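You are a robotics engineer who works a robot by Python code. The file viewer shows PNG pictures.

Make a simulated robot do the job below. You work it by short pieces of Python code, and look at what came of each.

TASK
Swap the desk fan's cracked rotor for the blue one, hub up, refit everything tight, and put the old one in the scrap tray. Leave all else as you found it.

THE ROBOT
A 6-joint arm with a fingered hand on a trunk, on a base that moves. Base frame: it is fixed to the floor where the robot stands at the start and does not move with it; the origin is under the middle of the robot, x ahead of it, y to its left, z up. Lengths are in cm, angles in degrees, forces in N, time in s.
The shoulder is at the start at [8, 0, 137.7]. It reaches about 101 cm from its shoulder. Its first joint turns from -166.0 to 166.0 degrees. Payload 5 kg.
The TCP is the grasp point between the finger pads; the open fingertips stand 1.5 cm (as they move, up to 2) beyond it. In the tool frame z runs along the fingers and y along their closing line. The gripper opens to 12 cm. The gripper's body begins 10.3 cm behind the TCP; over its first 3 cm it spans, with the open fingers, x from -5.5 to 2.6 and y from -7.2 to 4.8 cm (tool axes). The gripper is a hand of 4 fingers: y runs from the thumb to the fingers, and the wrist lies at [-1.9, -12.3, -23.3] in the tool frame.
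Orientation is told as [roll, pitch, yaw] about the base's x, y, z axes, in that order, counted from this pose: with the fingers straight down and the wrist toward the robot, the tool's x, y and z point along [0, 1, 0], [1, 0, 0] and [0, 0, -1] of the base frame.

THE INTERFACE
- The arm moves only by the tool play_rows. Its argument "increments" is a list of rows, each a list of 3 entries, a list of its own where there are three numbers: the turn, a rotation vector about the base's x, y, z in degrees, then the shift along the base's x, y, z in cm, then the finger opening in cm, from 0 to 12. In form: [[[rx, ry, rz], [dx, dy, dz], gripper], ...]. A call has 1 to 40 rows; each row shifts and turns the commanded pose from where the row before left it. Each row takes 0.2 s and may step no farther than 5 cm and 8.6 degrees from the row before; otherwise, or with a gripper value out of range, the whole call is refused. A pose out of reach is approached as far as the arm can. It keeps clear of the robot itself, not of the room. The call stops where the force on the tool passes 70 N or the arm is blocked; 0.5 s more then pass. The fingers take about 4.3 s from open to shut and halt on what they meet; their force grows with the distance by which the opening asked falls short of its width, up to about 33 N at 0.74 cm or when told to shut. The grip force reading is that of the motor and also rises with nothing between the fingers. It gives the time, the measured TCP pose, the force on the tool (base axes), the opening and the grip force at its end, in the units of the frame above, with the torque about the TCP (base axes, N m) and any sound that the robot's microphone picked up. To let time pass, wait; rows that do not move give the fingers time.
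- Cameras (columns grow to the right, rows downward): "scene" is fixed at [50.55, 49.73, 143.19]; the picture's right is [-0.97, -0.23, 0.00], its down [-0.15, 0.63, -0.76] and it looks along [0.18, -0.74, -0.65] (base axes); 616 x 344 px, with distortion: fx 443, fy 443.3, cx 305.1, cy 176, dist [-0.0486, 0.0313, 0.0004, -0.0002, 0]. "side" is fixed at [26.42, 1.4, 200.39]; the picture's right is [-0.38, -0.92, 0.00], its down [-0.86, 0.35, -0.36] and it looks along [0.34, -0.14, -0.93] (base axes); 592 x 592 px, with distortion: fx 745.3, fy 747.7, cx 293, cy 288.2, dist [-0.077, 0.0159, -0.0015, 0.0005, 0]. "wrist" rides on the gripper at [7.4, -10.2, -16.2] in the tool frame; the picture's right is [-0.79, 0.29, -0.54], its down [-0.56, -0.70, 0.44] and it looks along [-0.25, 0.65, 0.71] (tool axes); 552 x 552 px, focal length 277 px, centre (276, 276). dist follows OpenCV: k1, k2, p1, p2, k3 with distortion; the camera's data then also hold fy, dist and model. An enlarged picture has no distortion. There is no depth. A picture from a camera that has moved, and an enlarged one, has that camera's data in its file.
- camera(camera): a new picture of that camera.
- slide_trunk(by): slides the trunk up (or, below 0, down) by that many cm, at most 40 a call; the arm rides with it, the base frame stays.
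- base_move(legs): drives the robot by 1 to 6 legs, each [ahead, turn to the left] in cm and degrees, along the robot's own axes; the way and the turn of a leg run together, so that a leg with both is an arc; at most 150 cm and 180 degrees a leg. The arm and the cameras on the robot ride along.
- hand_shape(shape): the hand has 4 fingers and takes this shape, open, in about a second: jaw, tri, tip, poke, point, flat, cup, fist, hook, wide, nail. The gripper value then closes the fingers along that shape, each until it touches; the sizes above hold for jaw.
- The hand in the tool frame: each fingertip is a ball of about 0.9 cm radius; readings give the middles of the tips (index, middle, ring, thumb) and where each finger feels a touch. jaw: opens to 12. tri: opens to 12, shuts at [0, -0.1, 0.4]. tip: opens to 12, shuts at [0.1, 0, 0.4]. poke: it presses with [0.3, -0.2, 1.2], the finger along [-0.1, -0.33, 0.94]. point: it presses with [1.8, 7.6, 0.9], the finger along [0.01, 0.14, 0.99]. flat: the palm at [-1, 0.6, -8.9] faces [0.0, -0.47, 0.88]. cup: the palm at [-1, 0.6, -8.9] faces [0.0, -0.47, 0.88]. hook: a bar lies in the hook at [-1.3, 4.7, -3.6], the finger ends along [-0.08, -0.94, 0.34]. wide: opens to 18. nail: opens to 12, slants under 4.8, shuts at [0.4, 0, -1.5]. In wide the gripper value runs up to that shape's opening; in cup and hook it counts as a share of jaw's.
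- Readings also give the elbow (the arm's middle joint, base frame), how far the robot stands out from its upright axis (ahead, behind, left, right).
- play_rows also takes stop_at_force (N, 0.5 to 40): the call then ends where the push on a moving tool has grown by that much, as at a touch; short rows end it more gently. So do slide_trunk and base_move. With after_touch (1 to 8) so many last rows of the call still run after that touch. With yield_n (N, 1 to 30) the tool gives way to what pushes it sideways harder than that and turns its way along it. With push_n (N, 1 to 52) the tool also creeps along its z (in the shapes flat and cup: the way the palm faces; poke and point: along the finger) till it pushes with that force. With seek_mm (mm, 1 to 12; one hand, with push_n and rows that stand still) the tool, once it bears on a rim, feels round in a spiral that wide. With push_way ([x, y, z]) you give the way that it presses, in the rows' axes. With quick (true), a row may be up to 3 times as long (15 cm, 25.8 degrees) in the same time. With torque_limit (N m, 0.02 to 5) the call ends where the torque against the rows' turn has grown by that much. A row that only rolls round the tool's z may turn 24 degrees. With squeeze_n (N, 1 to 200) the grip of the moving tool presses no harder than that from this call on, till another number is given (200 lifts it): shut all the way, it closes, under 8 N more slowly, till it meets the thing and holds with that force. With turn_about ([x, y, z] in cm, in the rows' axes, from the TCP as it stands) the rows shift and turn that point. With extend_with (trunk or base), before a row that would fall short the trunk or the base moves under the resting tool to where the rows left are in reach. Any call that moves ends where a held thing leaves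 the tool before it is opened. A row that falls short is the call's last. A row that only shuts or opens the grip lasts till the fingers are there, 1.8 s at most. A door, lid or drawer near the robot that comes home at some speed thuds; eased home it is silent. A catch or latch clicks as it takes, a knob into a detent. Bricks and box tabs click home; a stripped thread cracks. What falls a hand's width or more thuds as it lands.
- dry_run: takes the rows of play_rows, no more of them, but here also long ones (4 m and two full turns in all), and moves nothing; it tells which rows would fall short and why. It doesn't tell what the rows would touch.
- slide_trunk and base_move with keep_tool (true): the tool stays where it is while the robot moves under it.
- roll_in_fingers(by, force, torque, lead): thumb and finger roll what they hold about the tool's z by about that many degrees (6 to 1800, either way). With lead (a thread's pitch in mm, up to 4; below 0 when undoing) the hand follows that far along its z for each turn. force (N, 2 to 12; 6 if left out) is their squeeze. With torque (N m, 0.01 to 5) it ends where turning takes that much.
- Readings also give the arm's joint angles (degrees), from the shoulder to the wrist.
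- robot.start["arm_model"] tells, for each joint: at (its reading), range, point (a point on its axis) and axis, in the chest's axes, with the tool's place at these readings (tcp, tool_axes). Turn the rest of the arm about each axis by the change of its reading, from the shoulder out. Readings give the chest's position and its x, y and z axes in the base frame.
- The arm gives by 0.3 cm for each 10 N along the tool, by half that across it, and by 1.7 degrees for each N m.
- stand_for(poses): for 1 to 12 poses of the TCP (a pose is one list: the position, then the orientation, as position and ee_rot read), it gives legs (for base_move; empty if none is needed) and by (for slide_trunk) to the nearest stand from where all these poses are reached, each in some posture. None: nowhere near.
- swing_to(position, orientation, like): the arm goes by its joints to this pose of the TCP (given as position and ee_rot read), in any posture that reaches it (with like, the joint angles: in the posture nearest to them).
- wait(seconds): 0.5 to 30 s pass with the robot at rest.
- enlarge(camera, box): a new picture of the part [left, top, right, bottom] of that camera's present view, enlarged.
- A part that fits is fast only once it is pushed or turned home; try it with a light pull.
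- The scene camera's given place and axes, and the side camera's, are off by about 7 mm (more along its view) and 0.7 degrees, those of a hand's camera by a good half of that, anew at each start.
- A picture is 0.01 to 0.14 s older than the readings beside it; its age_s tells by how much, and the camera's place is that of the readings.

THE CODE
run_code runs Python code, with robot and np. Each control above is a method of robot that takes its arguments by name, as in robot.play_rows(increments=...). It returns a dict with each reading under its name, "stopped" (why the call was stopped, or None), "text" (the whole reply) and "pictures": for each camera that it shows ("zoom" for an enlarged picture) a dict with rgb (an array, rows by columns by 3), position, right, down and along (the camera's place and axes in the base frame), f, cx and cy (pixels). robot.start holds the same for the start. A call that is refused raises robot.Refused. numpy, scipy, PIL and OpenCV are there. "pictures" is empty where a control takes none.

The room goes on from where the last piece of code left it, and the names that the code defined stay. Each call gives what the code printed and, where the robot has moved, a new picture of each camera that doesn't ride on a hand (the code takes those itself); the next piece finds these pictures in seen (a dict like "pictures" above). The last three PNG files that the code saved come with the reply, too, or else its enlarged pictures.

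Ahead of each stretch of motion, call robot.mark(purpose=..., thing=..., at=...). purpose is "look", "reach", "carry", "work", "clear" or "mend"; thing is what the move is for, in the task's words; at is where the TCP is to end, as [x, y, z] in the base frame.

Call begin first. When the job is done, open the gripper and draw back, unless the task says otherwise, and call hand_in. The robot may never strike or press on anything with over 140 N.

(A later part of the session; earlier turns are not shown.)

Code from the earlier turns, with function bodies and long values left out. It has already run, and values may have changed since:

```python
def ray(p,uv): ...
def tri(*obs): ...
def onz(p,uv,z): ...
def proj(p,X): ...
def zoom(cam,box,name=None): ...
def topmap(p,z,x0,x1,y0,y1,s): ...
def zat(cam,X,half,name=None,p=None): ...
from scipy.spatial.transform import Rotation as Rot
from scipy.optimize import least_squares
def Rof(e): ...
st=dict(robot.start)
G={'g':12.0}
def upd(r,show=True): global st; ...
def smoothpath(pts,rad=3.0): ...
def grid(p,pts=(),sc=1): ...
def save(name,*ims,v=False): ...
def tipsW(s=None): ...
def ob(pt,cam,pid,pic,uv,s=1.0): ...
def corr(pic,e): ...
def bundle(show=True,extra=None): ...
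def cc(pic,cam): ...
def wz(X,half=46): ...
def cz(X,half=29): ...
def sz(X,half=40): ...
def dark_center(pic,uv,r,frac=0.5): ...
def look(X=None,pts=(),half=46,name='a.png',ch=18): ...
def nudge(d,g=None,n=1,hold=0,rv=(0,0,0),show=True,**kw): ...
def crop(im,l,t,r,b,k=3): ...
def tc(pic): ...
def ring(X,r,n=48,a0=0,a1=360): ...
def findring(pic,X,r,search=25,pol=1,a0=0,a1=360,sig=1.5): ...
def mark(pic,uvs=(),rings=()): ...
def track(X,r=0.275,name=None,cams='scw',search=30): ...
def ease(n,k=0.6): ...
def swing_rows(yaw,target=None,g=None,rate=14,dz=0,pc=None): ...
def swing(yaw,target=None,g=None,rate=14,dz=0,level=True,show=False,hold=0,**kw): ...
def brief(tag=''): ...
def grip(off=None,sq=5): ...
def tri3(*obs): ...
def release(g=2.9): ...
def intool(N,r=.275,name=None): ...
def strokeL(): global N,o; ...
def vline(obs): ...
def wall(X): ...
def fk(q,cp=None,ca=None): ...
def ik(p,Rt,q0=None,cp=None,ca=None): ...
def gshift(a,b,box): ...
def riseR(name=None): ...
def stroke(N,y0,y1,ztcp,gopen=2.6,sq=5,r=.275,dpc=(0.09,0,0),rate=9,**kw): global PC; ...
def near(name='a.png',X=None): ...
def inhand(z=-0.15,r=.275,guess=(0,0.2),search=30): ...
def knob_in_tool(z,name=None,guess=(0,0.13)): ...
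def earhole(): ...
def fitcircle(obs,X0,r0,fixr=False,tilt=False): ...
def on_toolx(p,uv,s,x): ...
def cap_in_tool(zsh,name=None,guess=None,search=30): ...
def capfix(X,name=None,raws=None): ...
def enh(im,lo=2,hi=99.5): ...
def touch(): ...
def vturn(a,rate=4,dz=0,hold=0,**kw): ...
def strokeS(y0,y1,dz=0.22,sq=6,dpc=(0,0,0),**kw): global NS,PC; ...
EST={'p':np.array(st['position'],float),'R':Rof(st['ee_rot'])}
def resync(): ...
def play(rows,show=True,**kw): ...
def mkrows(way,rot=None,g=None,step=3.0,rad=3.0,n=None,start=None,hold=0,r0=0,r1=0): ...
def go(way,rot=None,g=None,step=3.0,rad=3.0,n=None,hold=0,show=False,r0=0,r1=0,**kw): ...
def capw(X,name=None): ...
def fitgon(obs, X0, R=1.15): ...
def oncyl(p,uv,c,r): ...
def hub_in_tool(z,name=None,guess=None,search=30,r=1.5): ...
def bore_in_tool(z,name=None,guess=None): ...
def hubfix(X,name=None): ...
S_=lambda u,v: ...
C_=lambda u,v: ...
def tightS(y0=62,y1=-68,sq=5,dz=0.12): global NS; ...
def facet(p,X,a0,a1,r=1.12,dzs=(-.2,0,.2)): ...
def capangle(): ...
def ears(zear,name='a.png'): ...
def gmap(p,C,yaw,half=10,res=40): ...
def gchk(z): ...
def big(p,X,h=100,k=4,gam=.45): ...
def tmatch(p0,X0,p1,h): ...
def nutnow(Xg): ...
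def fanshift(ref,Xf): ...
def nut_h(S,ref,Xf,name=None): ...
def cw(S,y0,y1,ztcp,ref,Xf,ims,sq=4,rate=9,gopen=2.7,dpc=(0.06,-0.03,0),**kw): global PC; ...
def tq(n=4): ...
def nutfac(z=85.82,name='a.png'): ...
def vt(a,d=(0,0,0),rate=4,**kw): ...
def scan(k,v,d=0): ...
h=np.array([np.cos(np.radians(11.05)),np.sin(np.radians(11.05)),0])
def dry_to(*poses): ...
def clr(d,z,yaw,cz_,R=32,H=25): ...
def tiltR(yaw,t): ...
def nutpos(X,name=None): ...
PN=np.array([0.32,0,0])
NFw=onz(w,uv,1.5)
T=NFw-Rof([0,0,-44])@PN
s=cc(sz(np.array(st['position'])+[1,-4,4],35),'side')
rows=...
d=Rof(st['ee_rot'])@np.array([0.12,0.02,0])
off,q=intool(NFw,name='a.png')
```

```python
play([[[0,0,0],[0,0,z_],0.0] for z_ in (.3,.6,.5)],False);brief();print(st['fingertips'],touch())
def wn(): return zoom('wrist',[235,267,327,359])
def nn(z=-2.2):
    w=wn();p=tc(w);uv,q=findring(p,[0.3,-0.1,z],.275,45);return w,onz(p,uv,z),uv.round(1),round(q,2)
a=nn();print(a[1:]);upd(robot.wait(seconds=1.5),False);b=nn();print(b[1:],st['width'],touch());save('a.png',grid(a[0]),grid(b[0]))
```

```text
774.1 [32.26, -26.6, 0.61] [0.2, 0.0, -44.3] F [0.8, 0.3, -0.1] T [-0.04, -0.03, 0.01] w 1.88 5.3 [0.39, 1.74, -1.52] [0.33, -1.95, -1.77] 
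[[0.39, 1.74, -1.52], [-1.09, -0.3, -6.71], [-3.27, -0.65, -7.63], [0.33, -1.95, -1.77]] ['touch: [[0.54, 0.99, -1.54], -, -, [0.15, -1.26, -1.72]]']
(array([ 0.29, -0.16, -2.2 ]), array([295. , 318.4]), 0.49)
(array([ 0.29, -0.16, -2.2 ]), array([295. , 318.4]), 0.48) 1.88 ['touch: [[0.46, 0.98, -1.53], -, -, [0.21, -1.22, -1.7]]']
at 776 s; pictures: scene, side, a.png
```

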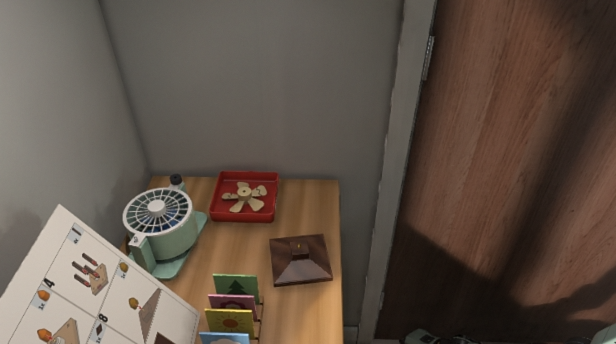

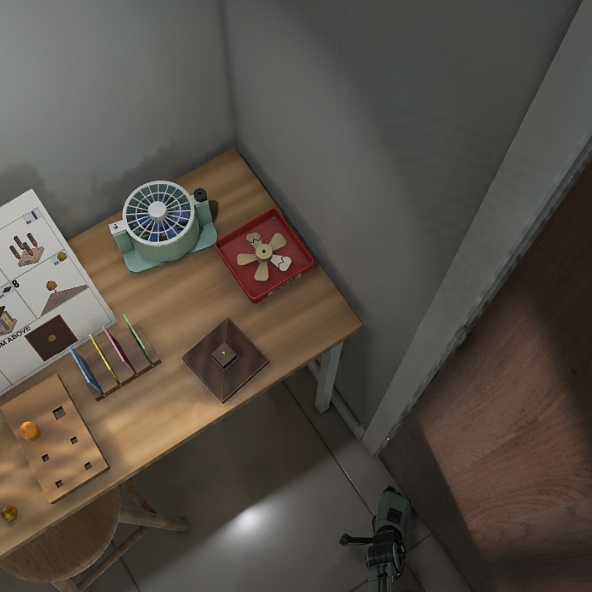

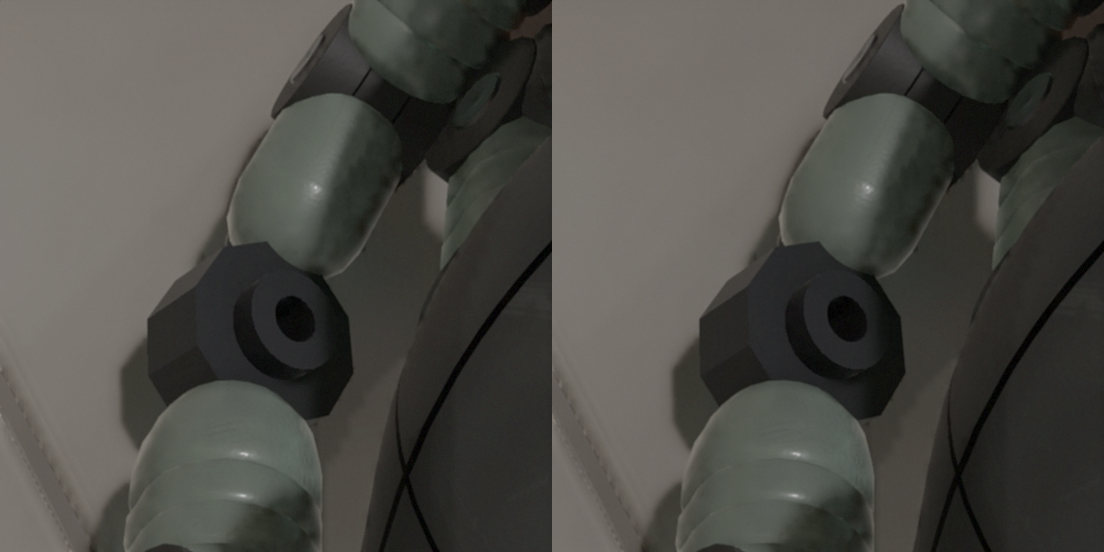

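```python
robot.mark(purpose='mend',thing='left thumb nut',at=[61,9.5,76])
go([(32.2,-25.5,4),(35,-14,11)],rot=[0,0,-20],step=2.2,r0=3);brief();b=nn();print(b[1:],touch())
assert not st['stopped'] and np.linalg.norm(b[2]-a[2])<8
upd(robot.slide_trunk(by=40),False);resync();brief();b=nn();print(b[1:],touch(),st['chest position'],st['joint angles']);save('a.png',grid(a[0]),grid(b[0]))
s=robot.camera(camera='side')['pictures']['side'];z_=cc(zoom('side',[70,290,290,510]),'side');save('b.png',topmap(z_,74.9,48,78,-10,26,22))
```

```text
778.1 [35.08, -13.95, 11.15] [-0.5, 0.1, -19.8] F [-0.1, 0.5, -0.2] T [-0.02, 0.01, 0.0] w 1.88 4.7 [0.39, 1.74, -1.52] [0.33, -1.95, -1.77] 
(array([ 0.28, -0.16, -2.2 ]), array([295.1, 318.6]), 0.3) ['touch: [[0.53, 1.03, -1.54], -, -, [0.2, -1.19, -1.7]]']
 783.3 [34.99, -14.01, 51.07] [-0.3, 0.0, -19.7] F [0.7, 0.1, 0.2] T [-0.02, 0.05, 0.02] w 1.78 5.2 [0.39, 1.74, -1.52] [0.33, -1.95, -1.77] 
(array([ 0.3 , -0.19, -2.2 ]), array([293.7, 320. ]), 0.36) ['touch: [[0.49, 1.07, -1.43], -, -, [0.17, -1.19, -1.69]]'] [-13.77, -3.92, 128.65] [28.7, -7.3, 0.0, 80.8, -2.8, -36.5, 3.8]
at 783 s; pictures: scene, side, a.png, b.png
```

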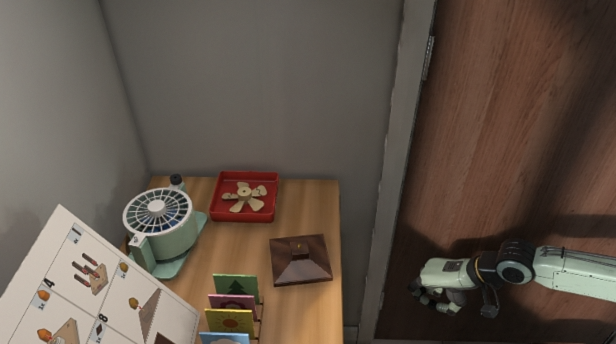

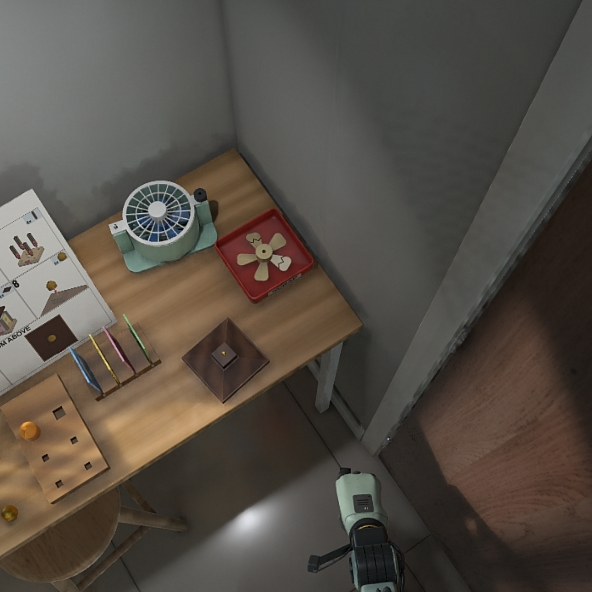

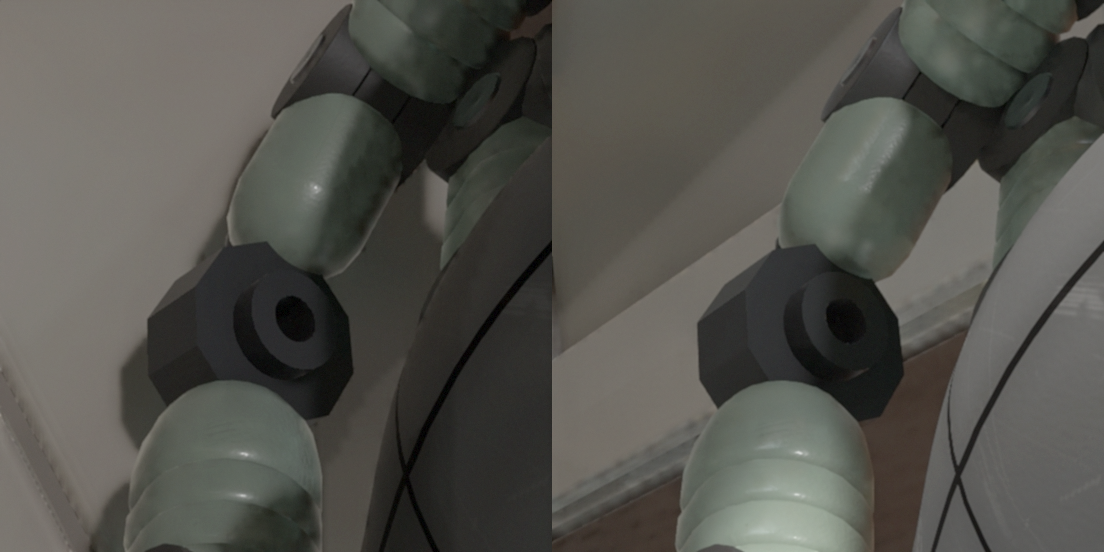

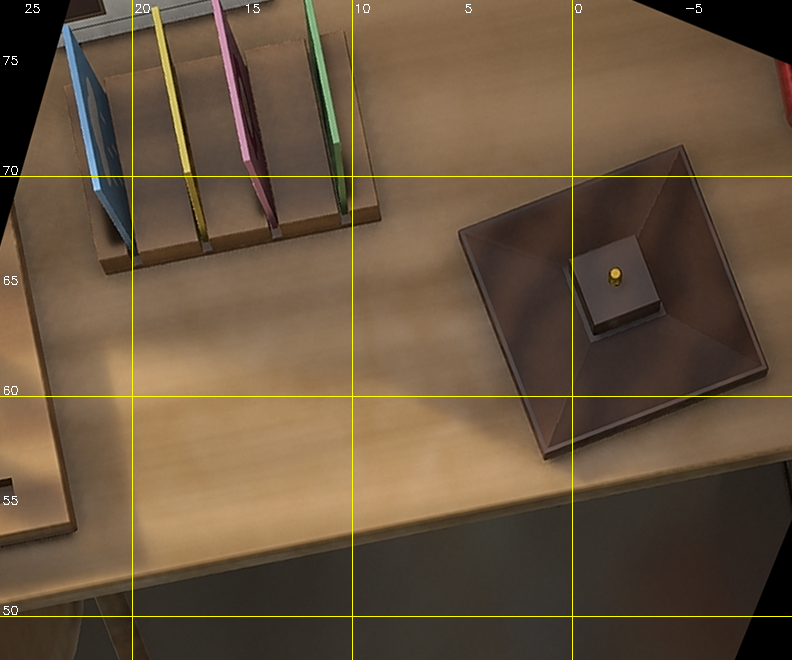

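```python
NC=np.array([0.3,-0.17,-1.25]);XFL=np.array([58.6,11.3,76.1]);R1=tiltR(55,77)
T1=XFL+[0,0,1.5]-R1@NC
rows=mkrows([(39,-6,76),(47,5,83),T1+[-.5,0,3.5],T1],rot=R1,step=3.2);print(len(rows),robot.dry_run(increments=rows)['text'])
# clearance of hand points over the desk along the path
HP=np.array([[7.4+2,-10.2,-16.2],[7.4,-10.2,-14],[1.5,7.2,-5],[2.9,4,-9],[1.5,0,-.6],[0,-7,-3],[-6,4,-8],[3.1,-12.3,-23.3]])
p=EST['p'].copy();Rm=EST['R'].copy();m=[]
for rv,d,g in rows:
    p=p+d;Rm=Rot.from_rotvec(rv,degrees=True).as_matrix()@Rm;W=p+HP@Rm.T
    e=(W[:,:2]-[54.1,10])@h[:2];m.append(np.hypot(np.minimum(e,0),np.maximum(W[:,2]-74.9,0)).min().round(1))
print(m)
assert min(m)>1.2
play(rows,False);brief();b=nn();print(b[1:],touch())
X=XFL+[0,0,1.5]
ps=cc(sz(X,25),'side');pc_=cc(cz(X,20),'scene');save('a.png',grid(ps,[X]),grid(pc_,[X]),grid(b[0]))
```

```text
25 every row is in reach
fingertips at the last pose, as now bent (base frame): [[59.5, 13.0, 77.7], [54.4, 14.1, 80.3], [54.0, 14.0, 82.6], [57.2, 10.1, 77.8]]
[np.float64(16.2), np.float64(15.9), np.float64(15.5), np.float64(15.2), np.float64(14.7), np.float64(14.3), np.float64(13.8), np.float64(13.4), np.float64(12.9), np.float64(12.6), np.float64(12.7), np.float64(12.7), np.float64(12.1), np.float64(11.6), np.float64(11.3), np.float64(11.3), np.float64(9.9), np.float64(8.0), np.float64(6.5), np.float64(5.7), np.float64(5.4), np.float64(4.7), np.float64(3.5), np.float64(2.3), np.float64(1.4)]
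 788.7 [59.63, 10.68, 77.94] [-76.9, -0.3, 55.2] F [0.0, -0.4, -0.2] T [-0.02, 0.0, 0.01] w 1.71 4.6 [0.33, 1.58, -1.4] [0.38, -2.05, -1.58] 
(array([ 0.31, -0.27, -2.2 ]), array([290.6, 325.3]), 0.48) ['touch: [[0.45, 0.99, -1.59], -, -, [0.11, -1.25, -1.55]]']
at 789 s; pictures: scene, side, a.png
```

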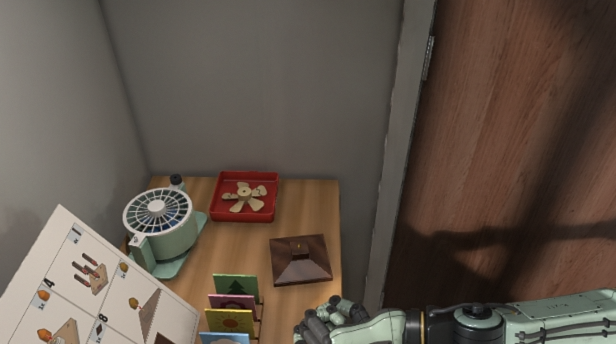

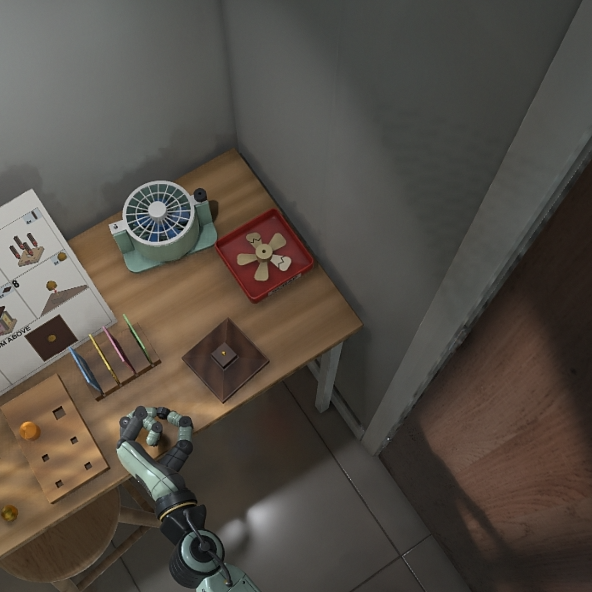

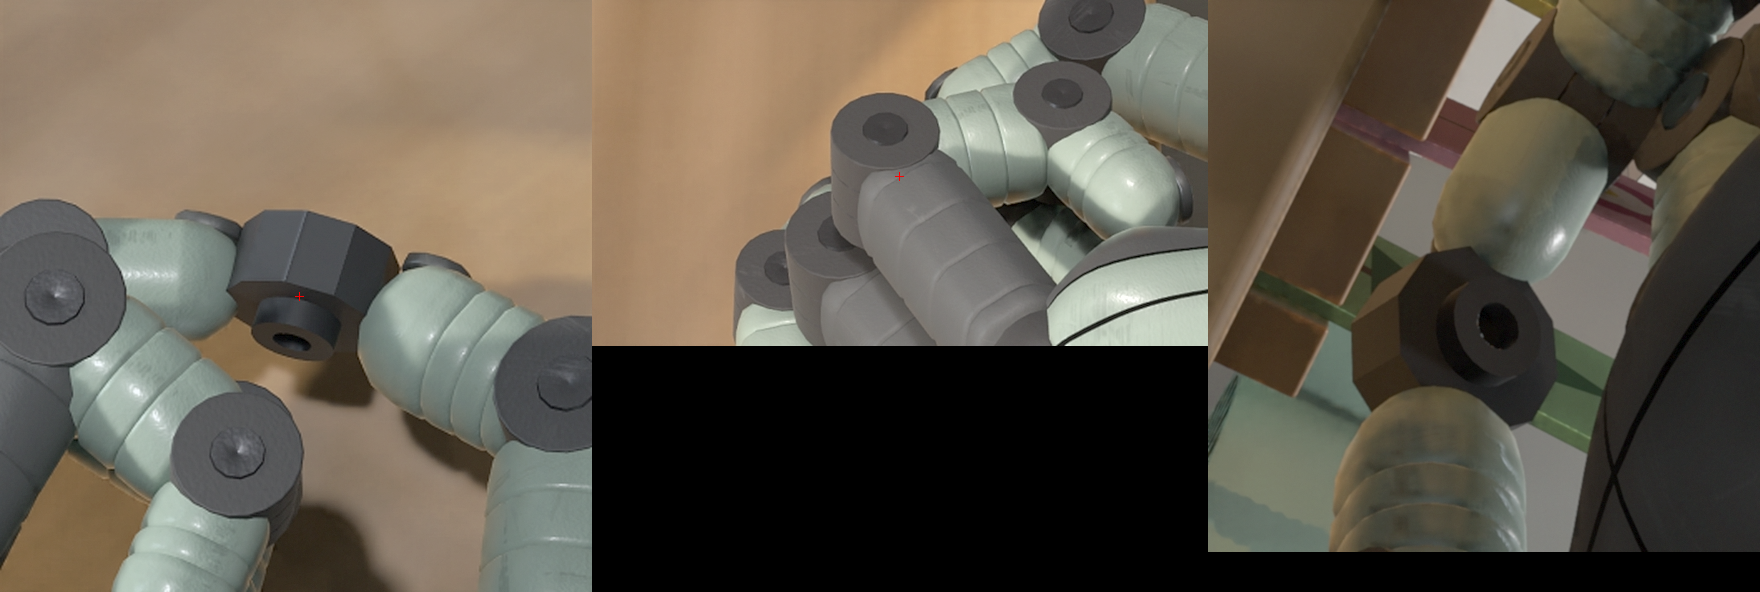

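```python
play([[[0,0,0],[0,0,-z_],0.0] for z_ in (.35,.35,.25,.15,.1,.1,.1,.08,.08,.08,.08)],False,stop_at_force=1.6);brief();b=nn();print(b[1:],touch())
print(np.array(st['position'])+Rof(st['ee_rot'])@NC)
ps=cc(sz(XFL,25),'side');save('a.png',grid(ps,[XFL]),grid(b[0]))
```

```text
791.4 [59.63, 10.85, 76.07] [-77.0, -0.1, 55.0] F [-0.6, 0.2, 1.1] T [0.03, 0.04, 0.01] w 1.71 5.6 [0.33, 1.58, -1.4] [0.38, -2.05, -1.58] stopped in row 11: the force on the tool changed by as much as was asked; the commanded pose now lies on the row's line, as far along as the tool got
(array([ 0.31, -0.26, -2.2 ]), array([291. , 324.4]), 0.44) ['touch: [[0.51, 1.01, -1.52], -, -, [0.19, -1.19, -1.69]]']
[58.47952602 11.44806289 76.05858111]
at 791 s; pictures: scene, side, a.png
```

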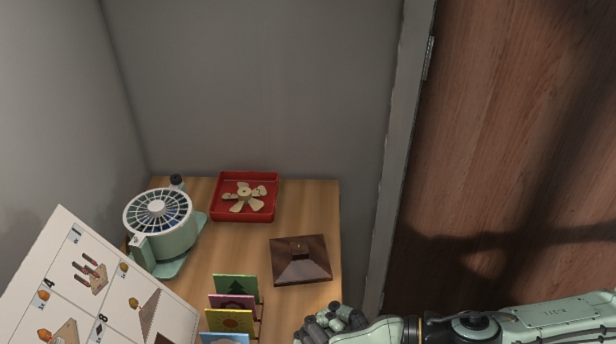

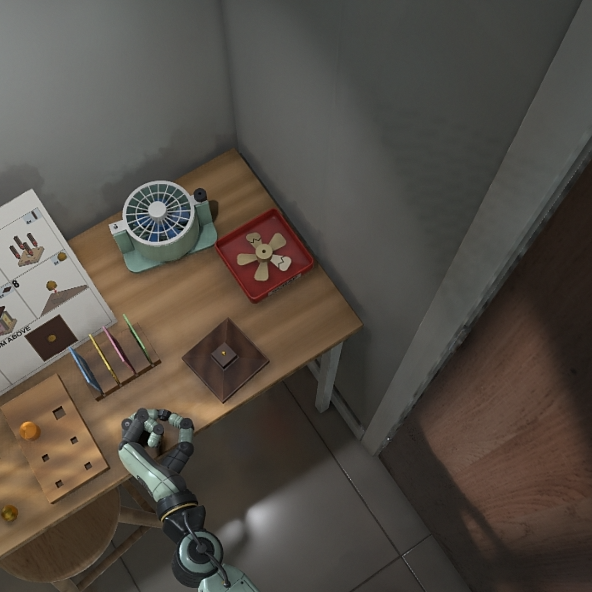

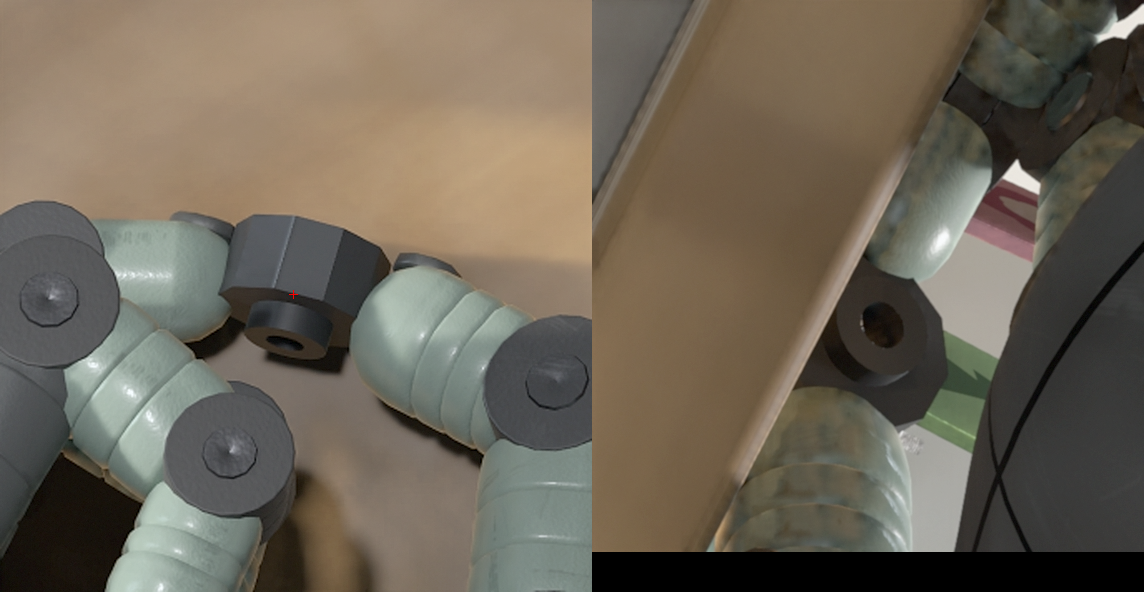

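```python
play([[[0,0,0],[0,0,0],2.5],[[0,0,0],[0,0,0],3.5]],False);brief();print(touch())
ps=cc(sz(XFL,25),'side');w=wn();save('a.png',grid(ps,[XFL]),grid(w));bs=big(ps,XFL,110,4,1.0);save('b.png',bs['rgb'])
```

```text
793.1 [59.65, 10.8, 76.04] [-77.2, -0.1, 55.1] F [-0.14, 0.1, 0.42] T [0.03, 0.0, 0.02] w 3.37 0.1 [0.28, 2.54, -1.44] [0.22, -2.76, -1.56] 
[]
at 793 s; pictures: scene, side, a.png, b.png
```

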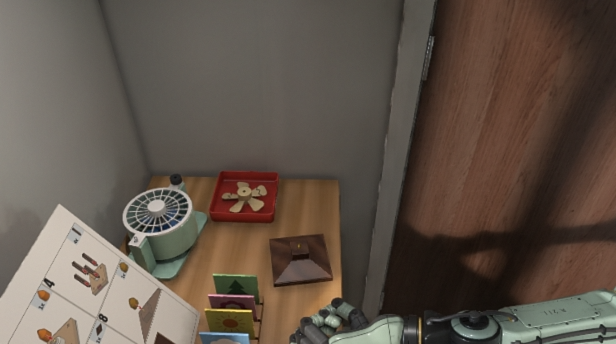

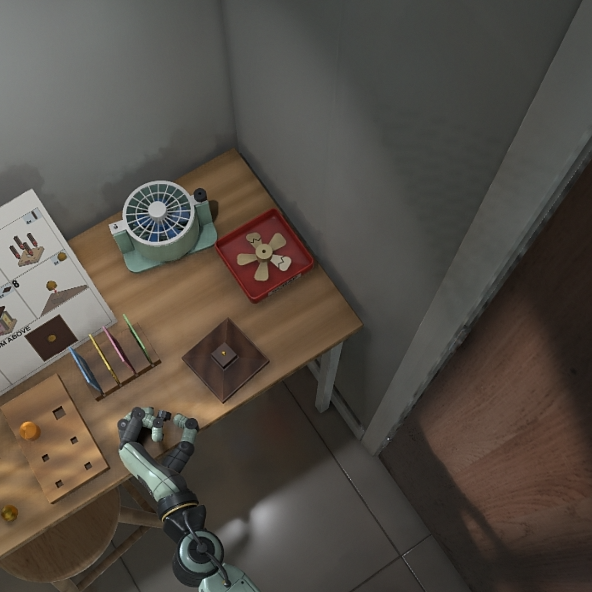

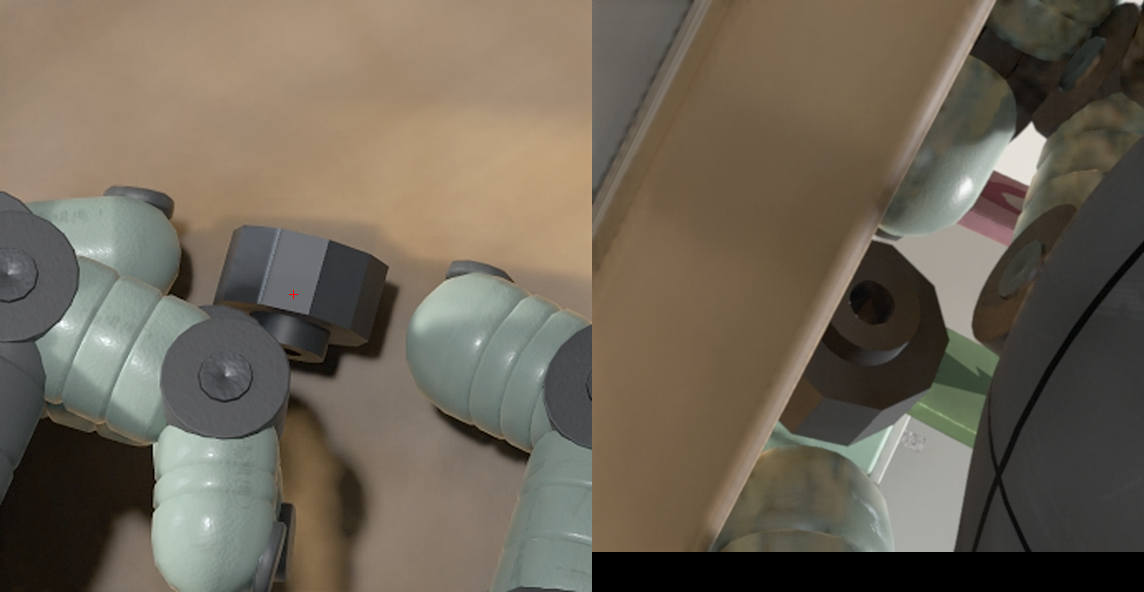

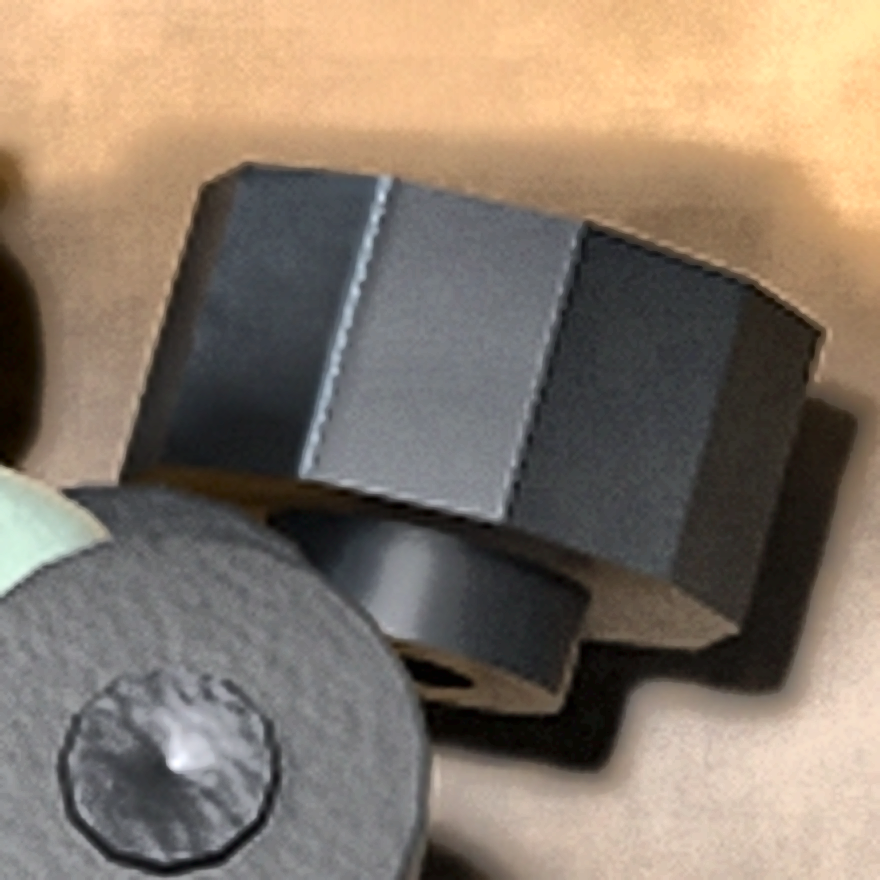

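```python
Q=np.array([onz(bs,u,77.04) for u in [(387,177),(583,220),(505,520),(307,475)]]);Cn=Q.mean(0);Cn[2]=75.955
axv=(Q[0]+Q[1]-Q[2]-Q[3])/2;print(Cn,np.linalg.norm(axv),np.degrees(np.arctan2(axv[1],axv[0])));axv/=np.linalg.norm(axv);YW=np.degrees(np.arctan2(axv[1],axv[0]))+90
PB=np.array([0.33,-0.1,-1.58])
print('pinch by readings',np.array(st['position'])+Rof(st['ee_rot'])@PB,'balls in picture',onz(ps,(125,248),76.1),onz(ps,(466,332),76.15))
def arc(Xend,Rend,lift=0.7,g=None,rate=7.5,pb=None):
    pb=PB if pb is None else pb
    p0=EST['p']+EST['R']@pb;rv=Rot.from_matrix(Rend@EST['R'].T).as_rotvec(degrees=True)
    n=int(np.ceil(1.3*np.linalg.norm(rv)/rate));t=np.linspace(0,1,n+1);e=0.4*t+0.6*(3*t*t-2*t**3)
    Pp=p0+(np.array(Xend)-p0)*e[:,None];Pp[:,2]+=lift*np.sin(np.pi*t).clip(0)**0.6
    Tt=np.array([Pp[i]-Rot.from_rotvec(rv*e[i],degrees=True).as_matrix()@EST['R']@pb for i in range(n+1)])
    return [[(rv*(e[i+1]-e[i])).tolist(),(Tt[i+1]-Tt[i]).tolist(),float(G['g'] if g is None else g)] for i in range(n)]
balls=(onz(ps,(125,248),76.1)+onz(ps,(466,332),76.15))/2
BIAS=np.array(st['position'])+Rof(st['ee_rot'])@((np.array(st['fingertips'][0])+st['fingertips'][3])/2)-balls;BIAS[2]=0;print('bias',BIAS)
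assert np.linalg.norm(BIAS)<0.6 and abs(YW-55)<10
R2=tiltR(YW,-8);rows=arc(Cn+0.08*axv+BIAS+[0,0,0.45],R2,lift=0.6);print(robot.dry_run(increments=rows)['text'])
play(rows,False);brief();print(touch())
ps=cc(sz(Cn,25),'side');pc_=cc(cz(Cn,20),'scene');w=wn();save('a.png',grid(ps,[Cn]),grid(pc_,[Cn]),grid(w))
```

```text
[58.6775 11.095  75.955 ] 1.099693139016522 -33.69006752597962
pinch by readings [58.26915766 11.6413004  76.06807276] balls in picture [60.15 13.32 76.1 ] [57.13  9.17 76.15]
bias [-0.29810607  0.33323773  0.        ]
every row is in reach
fingertips at the last pose, as now bent (base frame): [[60.1, 13.5, 76.4], [60.1, 9.9, 80.3], [61.8, 8.3, 80.9], [57.2, 8.9, 76.5]]
 796.5 [58.75, 11.14, 74.97] [8.1, 0.1, 56.3] F [0.2, 0.2, -0.8] T [0.02, 0.03, 0.02] w 3.39 0.0 [0.28, 2.54, -1.44] [0.3, -2.79, -1.6] 
[]
at 797 s; pictures: scene, side, a.png
```

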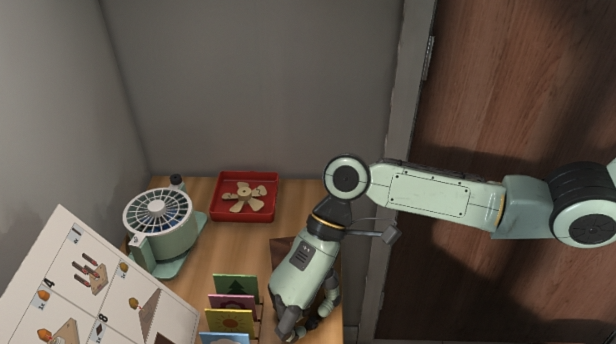

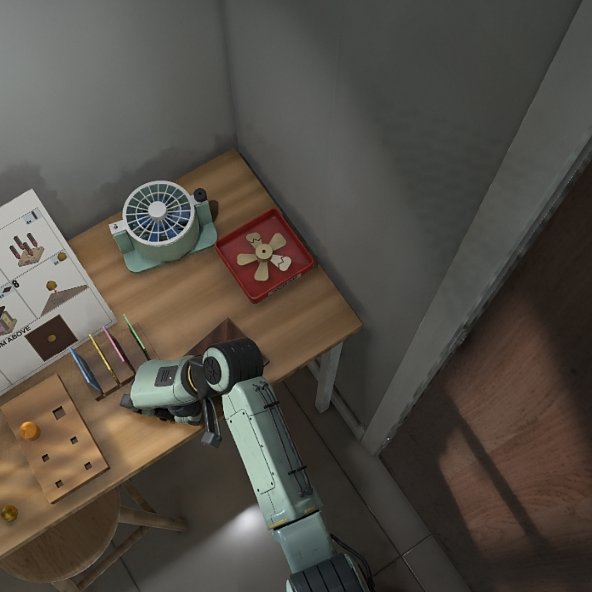

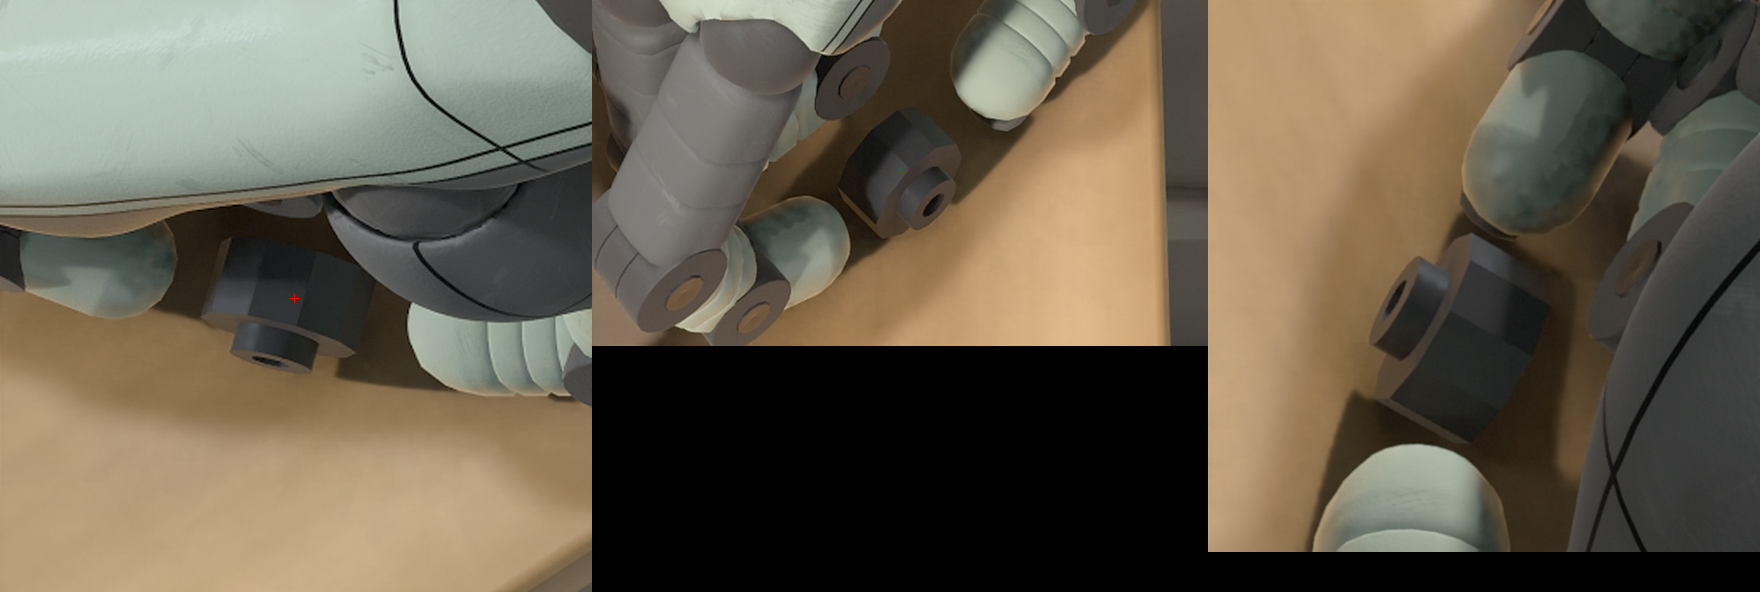

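```python
bs=big(ps,Cn,220,2,1.0);bc=big(pc_,Cn,170,2.5,1.0);save('a.png',bs['rgb']);save('b.png',bc['rgb'])
```

```text
at 797 s; pictures: a.png, b.png
```

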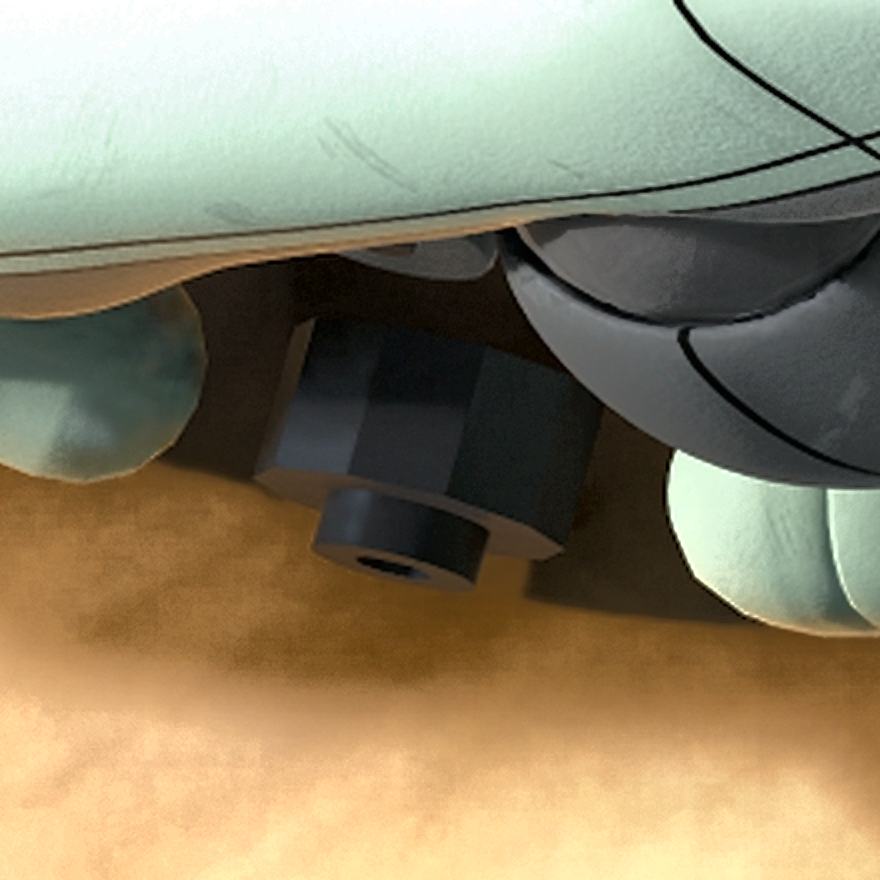

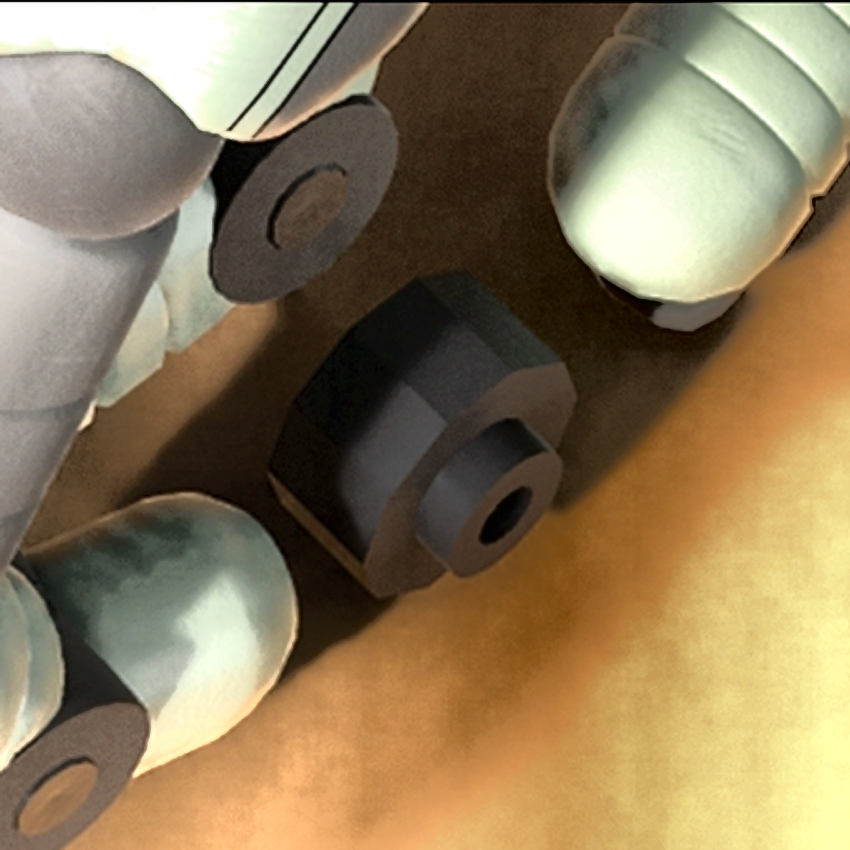

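```python
def circ(pts):
    pts=np.array(pts,float);A=np.c_[2*pts,np.ones(len(pts))];x=np.linalg.lstsq(A,(pts**2).sum(1),rcond=None)[0];return x[:2],np.sqrt(x[2]+x[:2]@x[:2])
def ball(obs,X0,r):
    def f(X):
        out=[]
        for p,uvs in obs:
            for uv in uvs: o,d=ray(p,uv);v=X-o;out.append(np.linalg.norm(v-d*(v@d))-r)
        return out
    s=least_squares(f,X0);return s.x.round(3),np.abs(s.fun).max().round(3)
Hh,e=tri3((bs,(392,569)),(bc,(506,515)));print('collar hole',Hh,e)
Q=np.array([onz(bs,u,77.04) for u in [(388,328),(484,349),(446,494),(349,473)]]);Cn=Q.mean(0);Cn[2]=75.955
axv=(Q[0]+Q[1]-Q[2]-Q[3])/2;print(Cn,np.linalg.norm(axv),np.degrees(np.arctan2(axv[1],axv[0])),np.degrees(np.arctan2(*(Cn-Hh)[1::-1])));axv/=np.linalg.norm(axv)
for r in (.85,.9):
  Bi=ball([(bs,[(184,288),(206,360),(178,440),(130,472),(80,481)]),(bc,[(188,492),(258,517),(298,610),(270,692)])],Cn+[1.5,2.2,.4],r);print('index',Bi)
for r in (.95,1.0):
  Bt=ball([(bs,[(677,452),(667,505),(693,577),(757,620),(825,636)]),(bc,[(582,77),(549,165),(570,243),(640,295),(700,300)])],Cn+[-1.5,-2.2,.4],r);print('thumb',Bt)
M=(Bi[0]+Bt[0])/2;v=Bi[0]-Bt[0];print(M,np.linalg.norm(v),np.degrees(np.arctan2(v[1],v[0])),'mid-nut along axis, across',(M-Cn)@axv,(M-Cn)@[-axv[1],axv[0],0])
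print(np.array(st['position'])+Rof(st['ee_rot'])@((np.array(st['fingertips'][0])+st['fingertips'][3])/2))
```

```text
collar hole [57.90866506 11.71657363 75.97576312] 0.007202997406479109
[58.6575 11.1    75.955 ] 1.063637626261872 -33.69006752597994 -39.467263202378035
index (array([60.073, 13.241, 76.314]), np.float64(0.024))
index (array([60.124, 13.285, 76.314]), np.float64(0.034))
thumb (array([57.208,  8.784, 76.429]), np.float64(0.074))
thumb (array([57.193,  8.727, 76.426]), np.float64(0.033))
[58.6585 11.006  76.37  ] 5.4202093133014735 57.25715046891863 mid-nut along axis, across 0.05297386873951325 -0.07765802747152879
[58.62146116 11.07871898 76.51591313]
at 797 s; pictures: none, as the robot has not moved
```

```python
play([[[0,0,-1.0],[0.04,0.05,-0.2],3.5],[[0,0,-.5],[0,0,-0.14],3.5],[[0,0,0],[0,0,0],0.],[[0,0,0],[0,0,0],0.],[[0,0,0],[0,0,0],0.]],False,squeeze_n=4);brief();print(touch())
w0=wn();pc_=cc(cz(Cn,20),'scene');ps=cc(sz(Cn,25),'side');save('a.png',grid(ps),grid(pc_),grid(w0))
```

```text
798.8 [58.8, 11.35, 74.67] [8.2, 0.3, 55.0] F [-0.06, -0.22, -0.28] T [0.01, 0.0, -0.02] w 1.64 3.9 [0.44, 1.63, -1.39] [0.32, -1.97, -1.68] 
['touch: [[0.34, 0.85, -1.45], -, -, [0.29, -1.23, -1.65]]']
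at 799 s; pictures: scene, side, a.png
```

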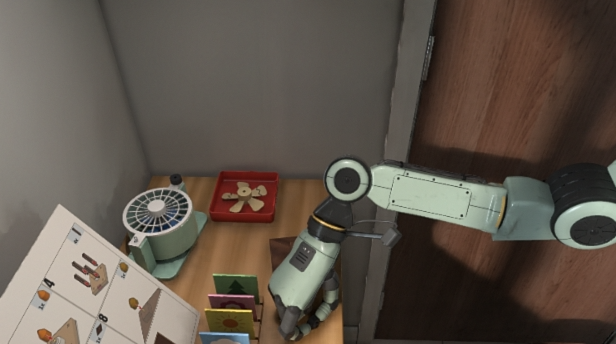

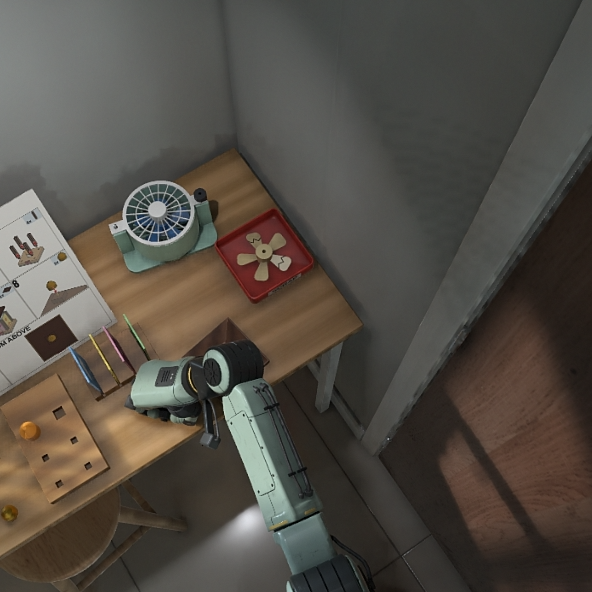

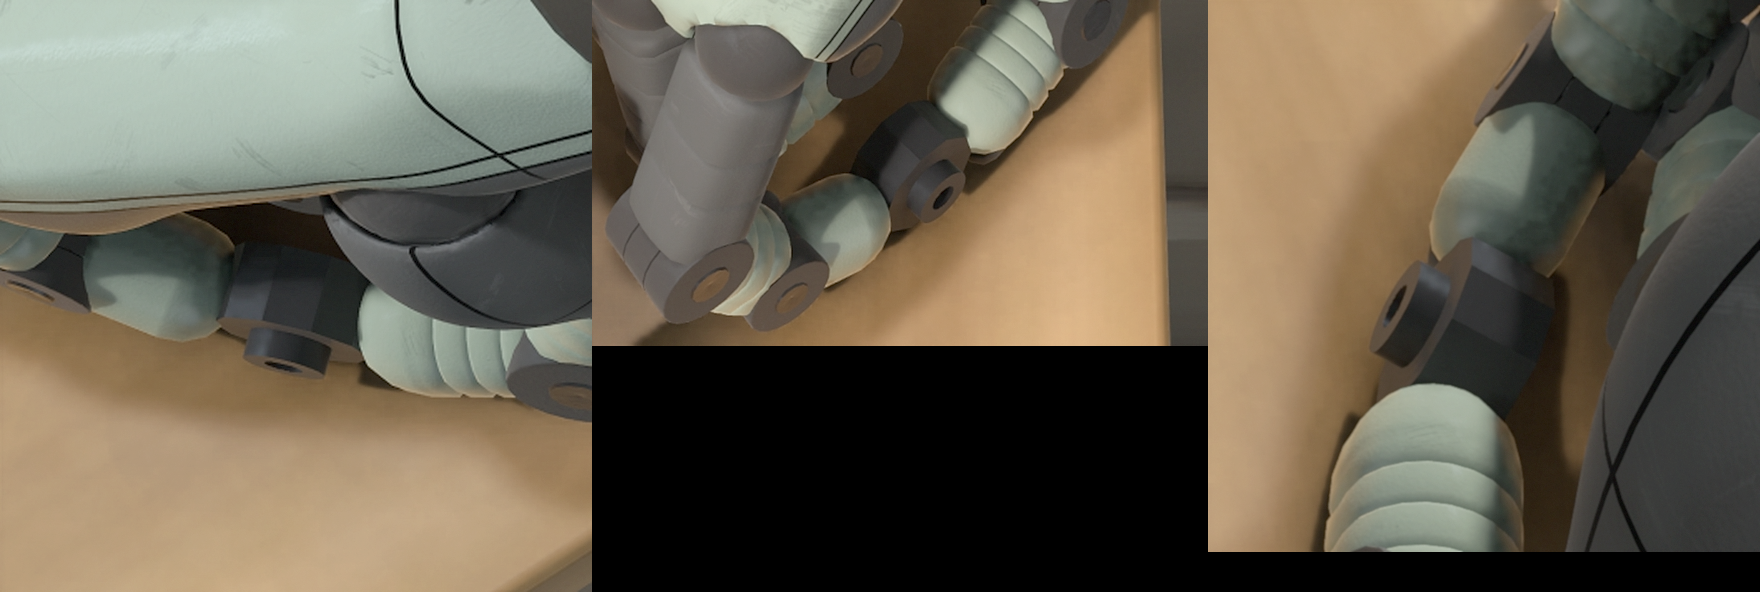

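```python
p0=EST['p']+EST['R']@PB
rows=arc(p0+[0.2,0,0.5],tiltR(55,76),lift=0.8,g=0.,rate=6.5);play(rows,False);brief();print(touch())
ps=cc(sz(Cn,25),'side');w=wn();save('a.png',grid(ps),grid(w0),grid(w))
```

```text
802.7 [60.2, 10.47, 76.56] [-76.2, -0.1, 54.9] F [1.2, 0.3, -0.3] T [-0.01, -0.03, -0.04] w 1.71 4.3 [0.44, 1.63, -1.39] [0.32, -1.97, -1.68] 
['touch: [[0.42, 0.92, -1.43], -, -, [0.31, -1.23, -1.71]]']
at 803 s; pictures: scene, side, a.png
```

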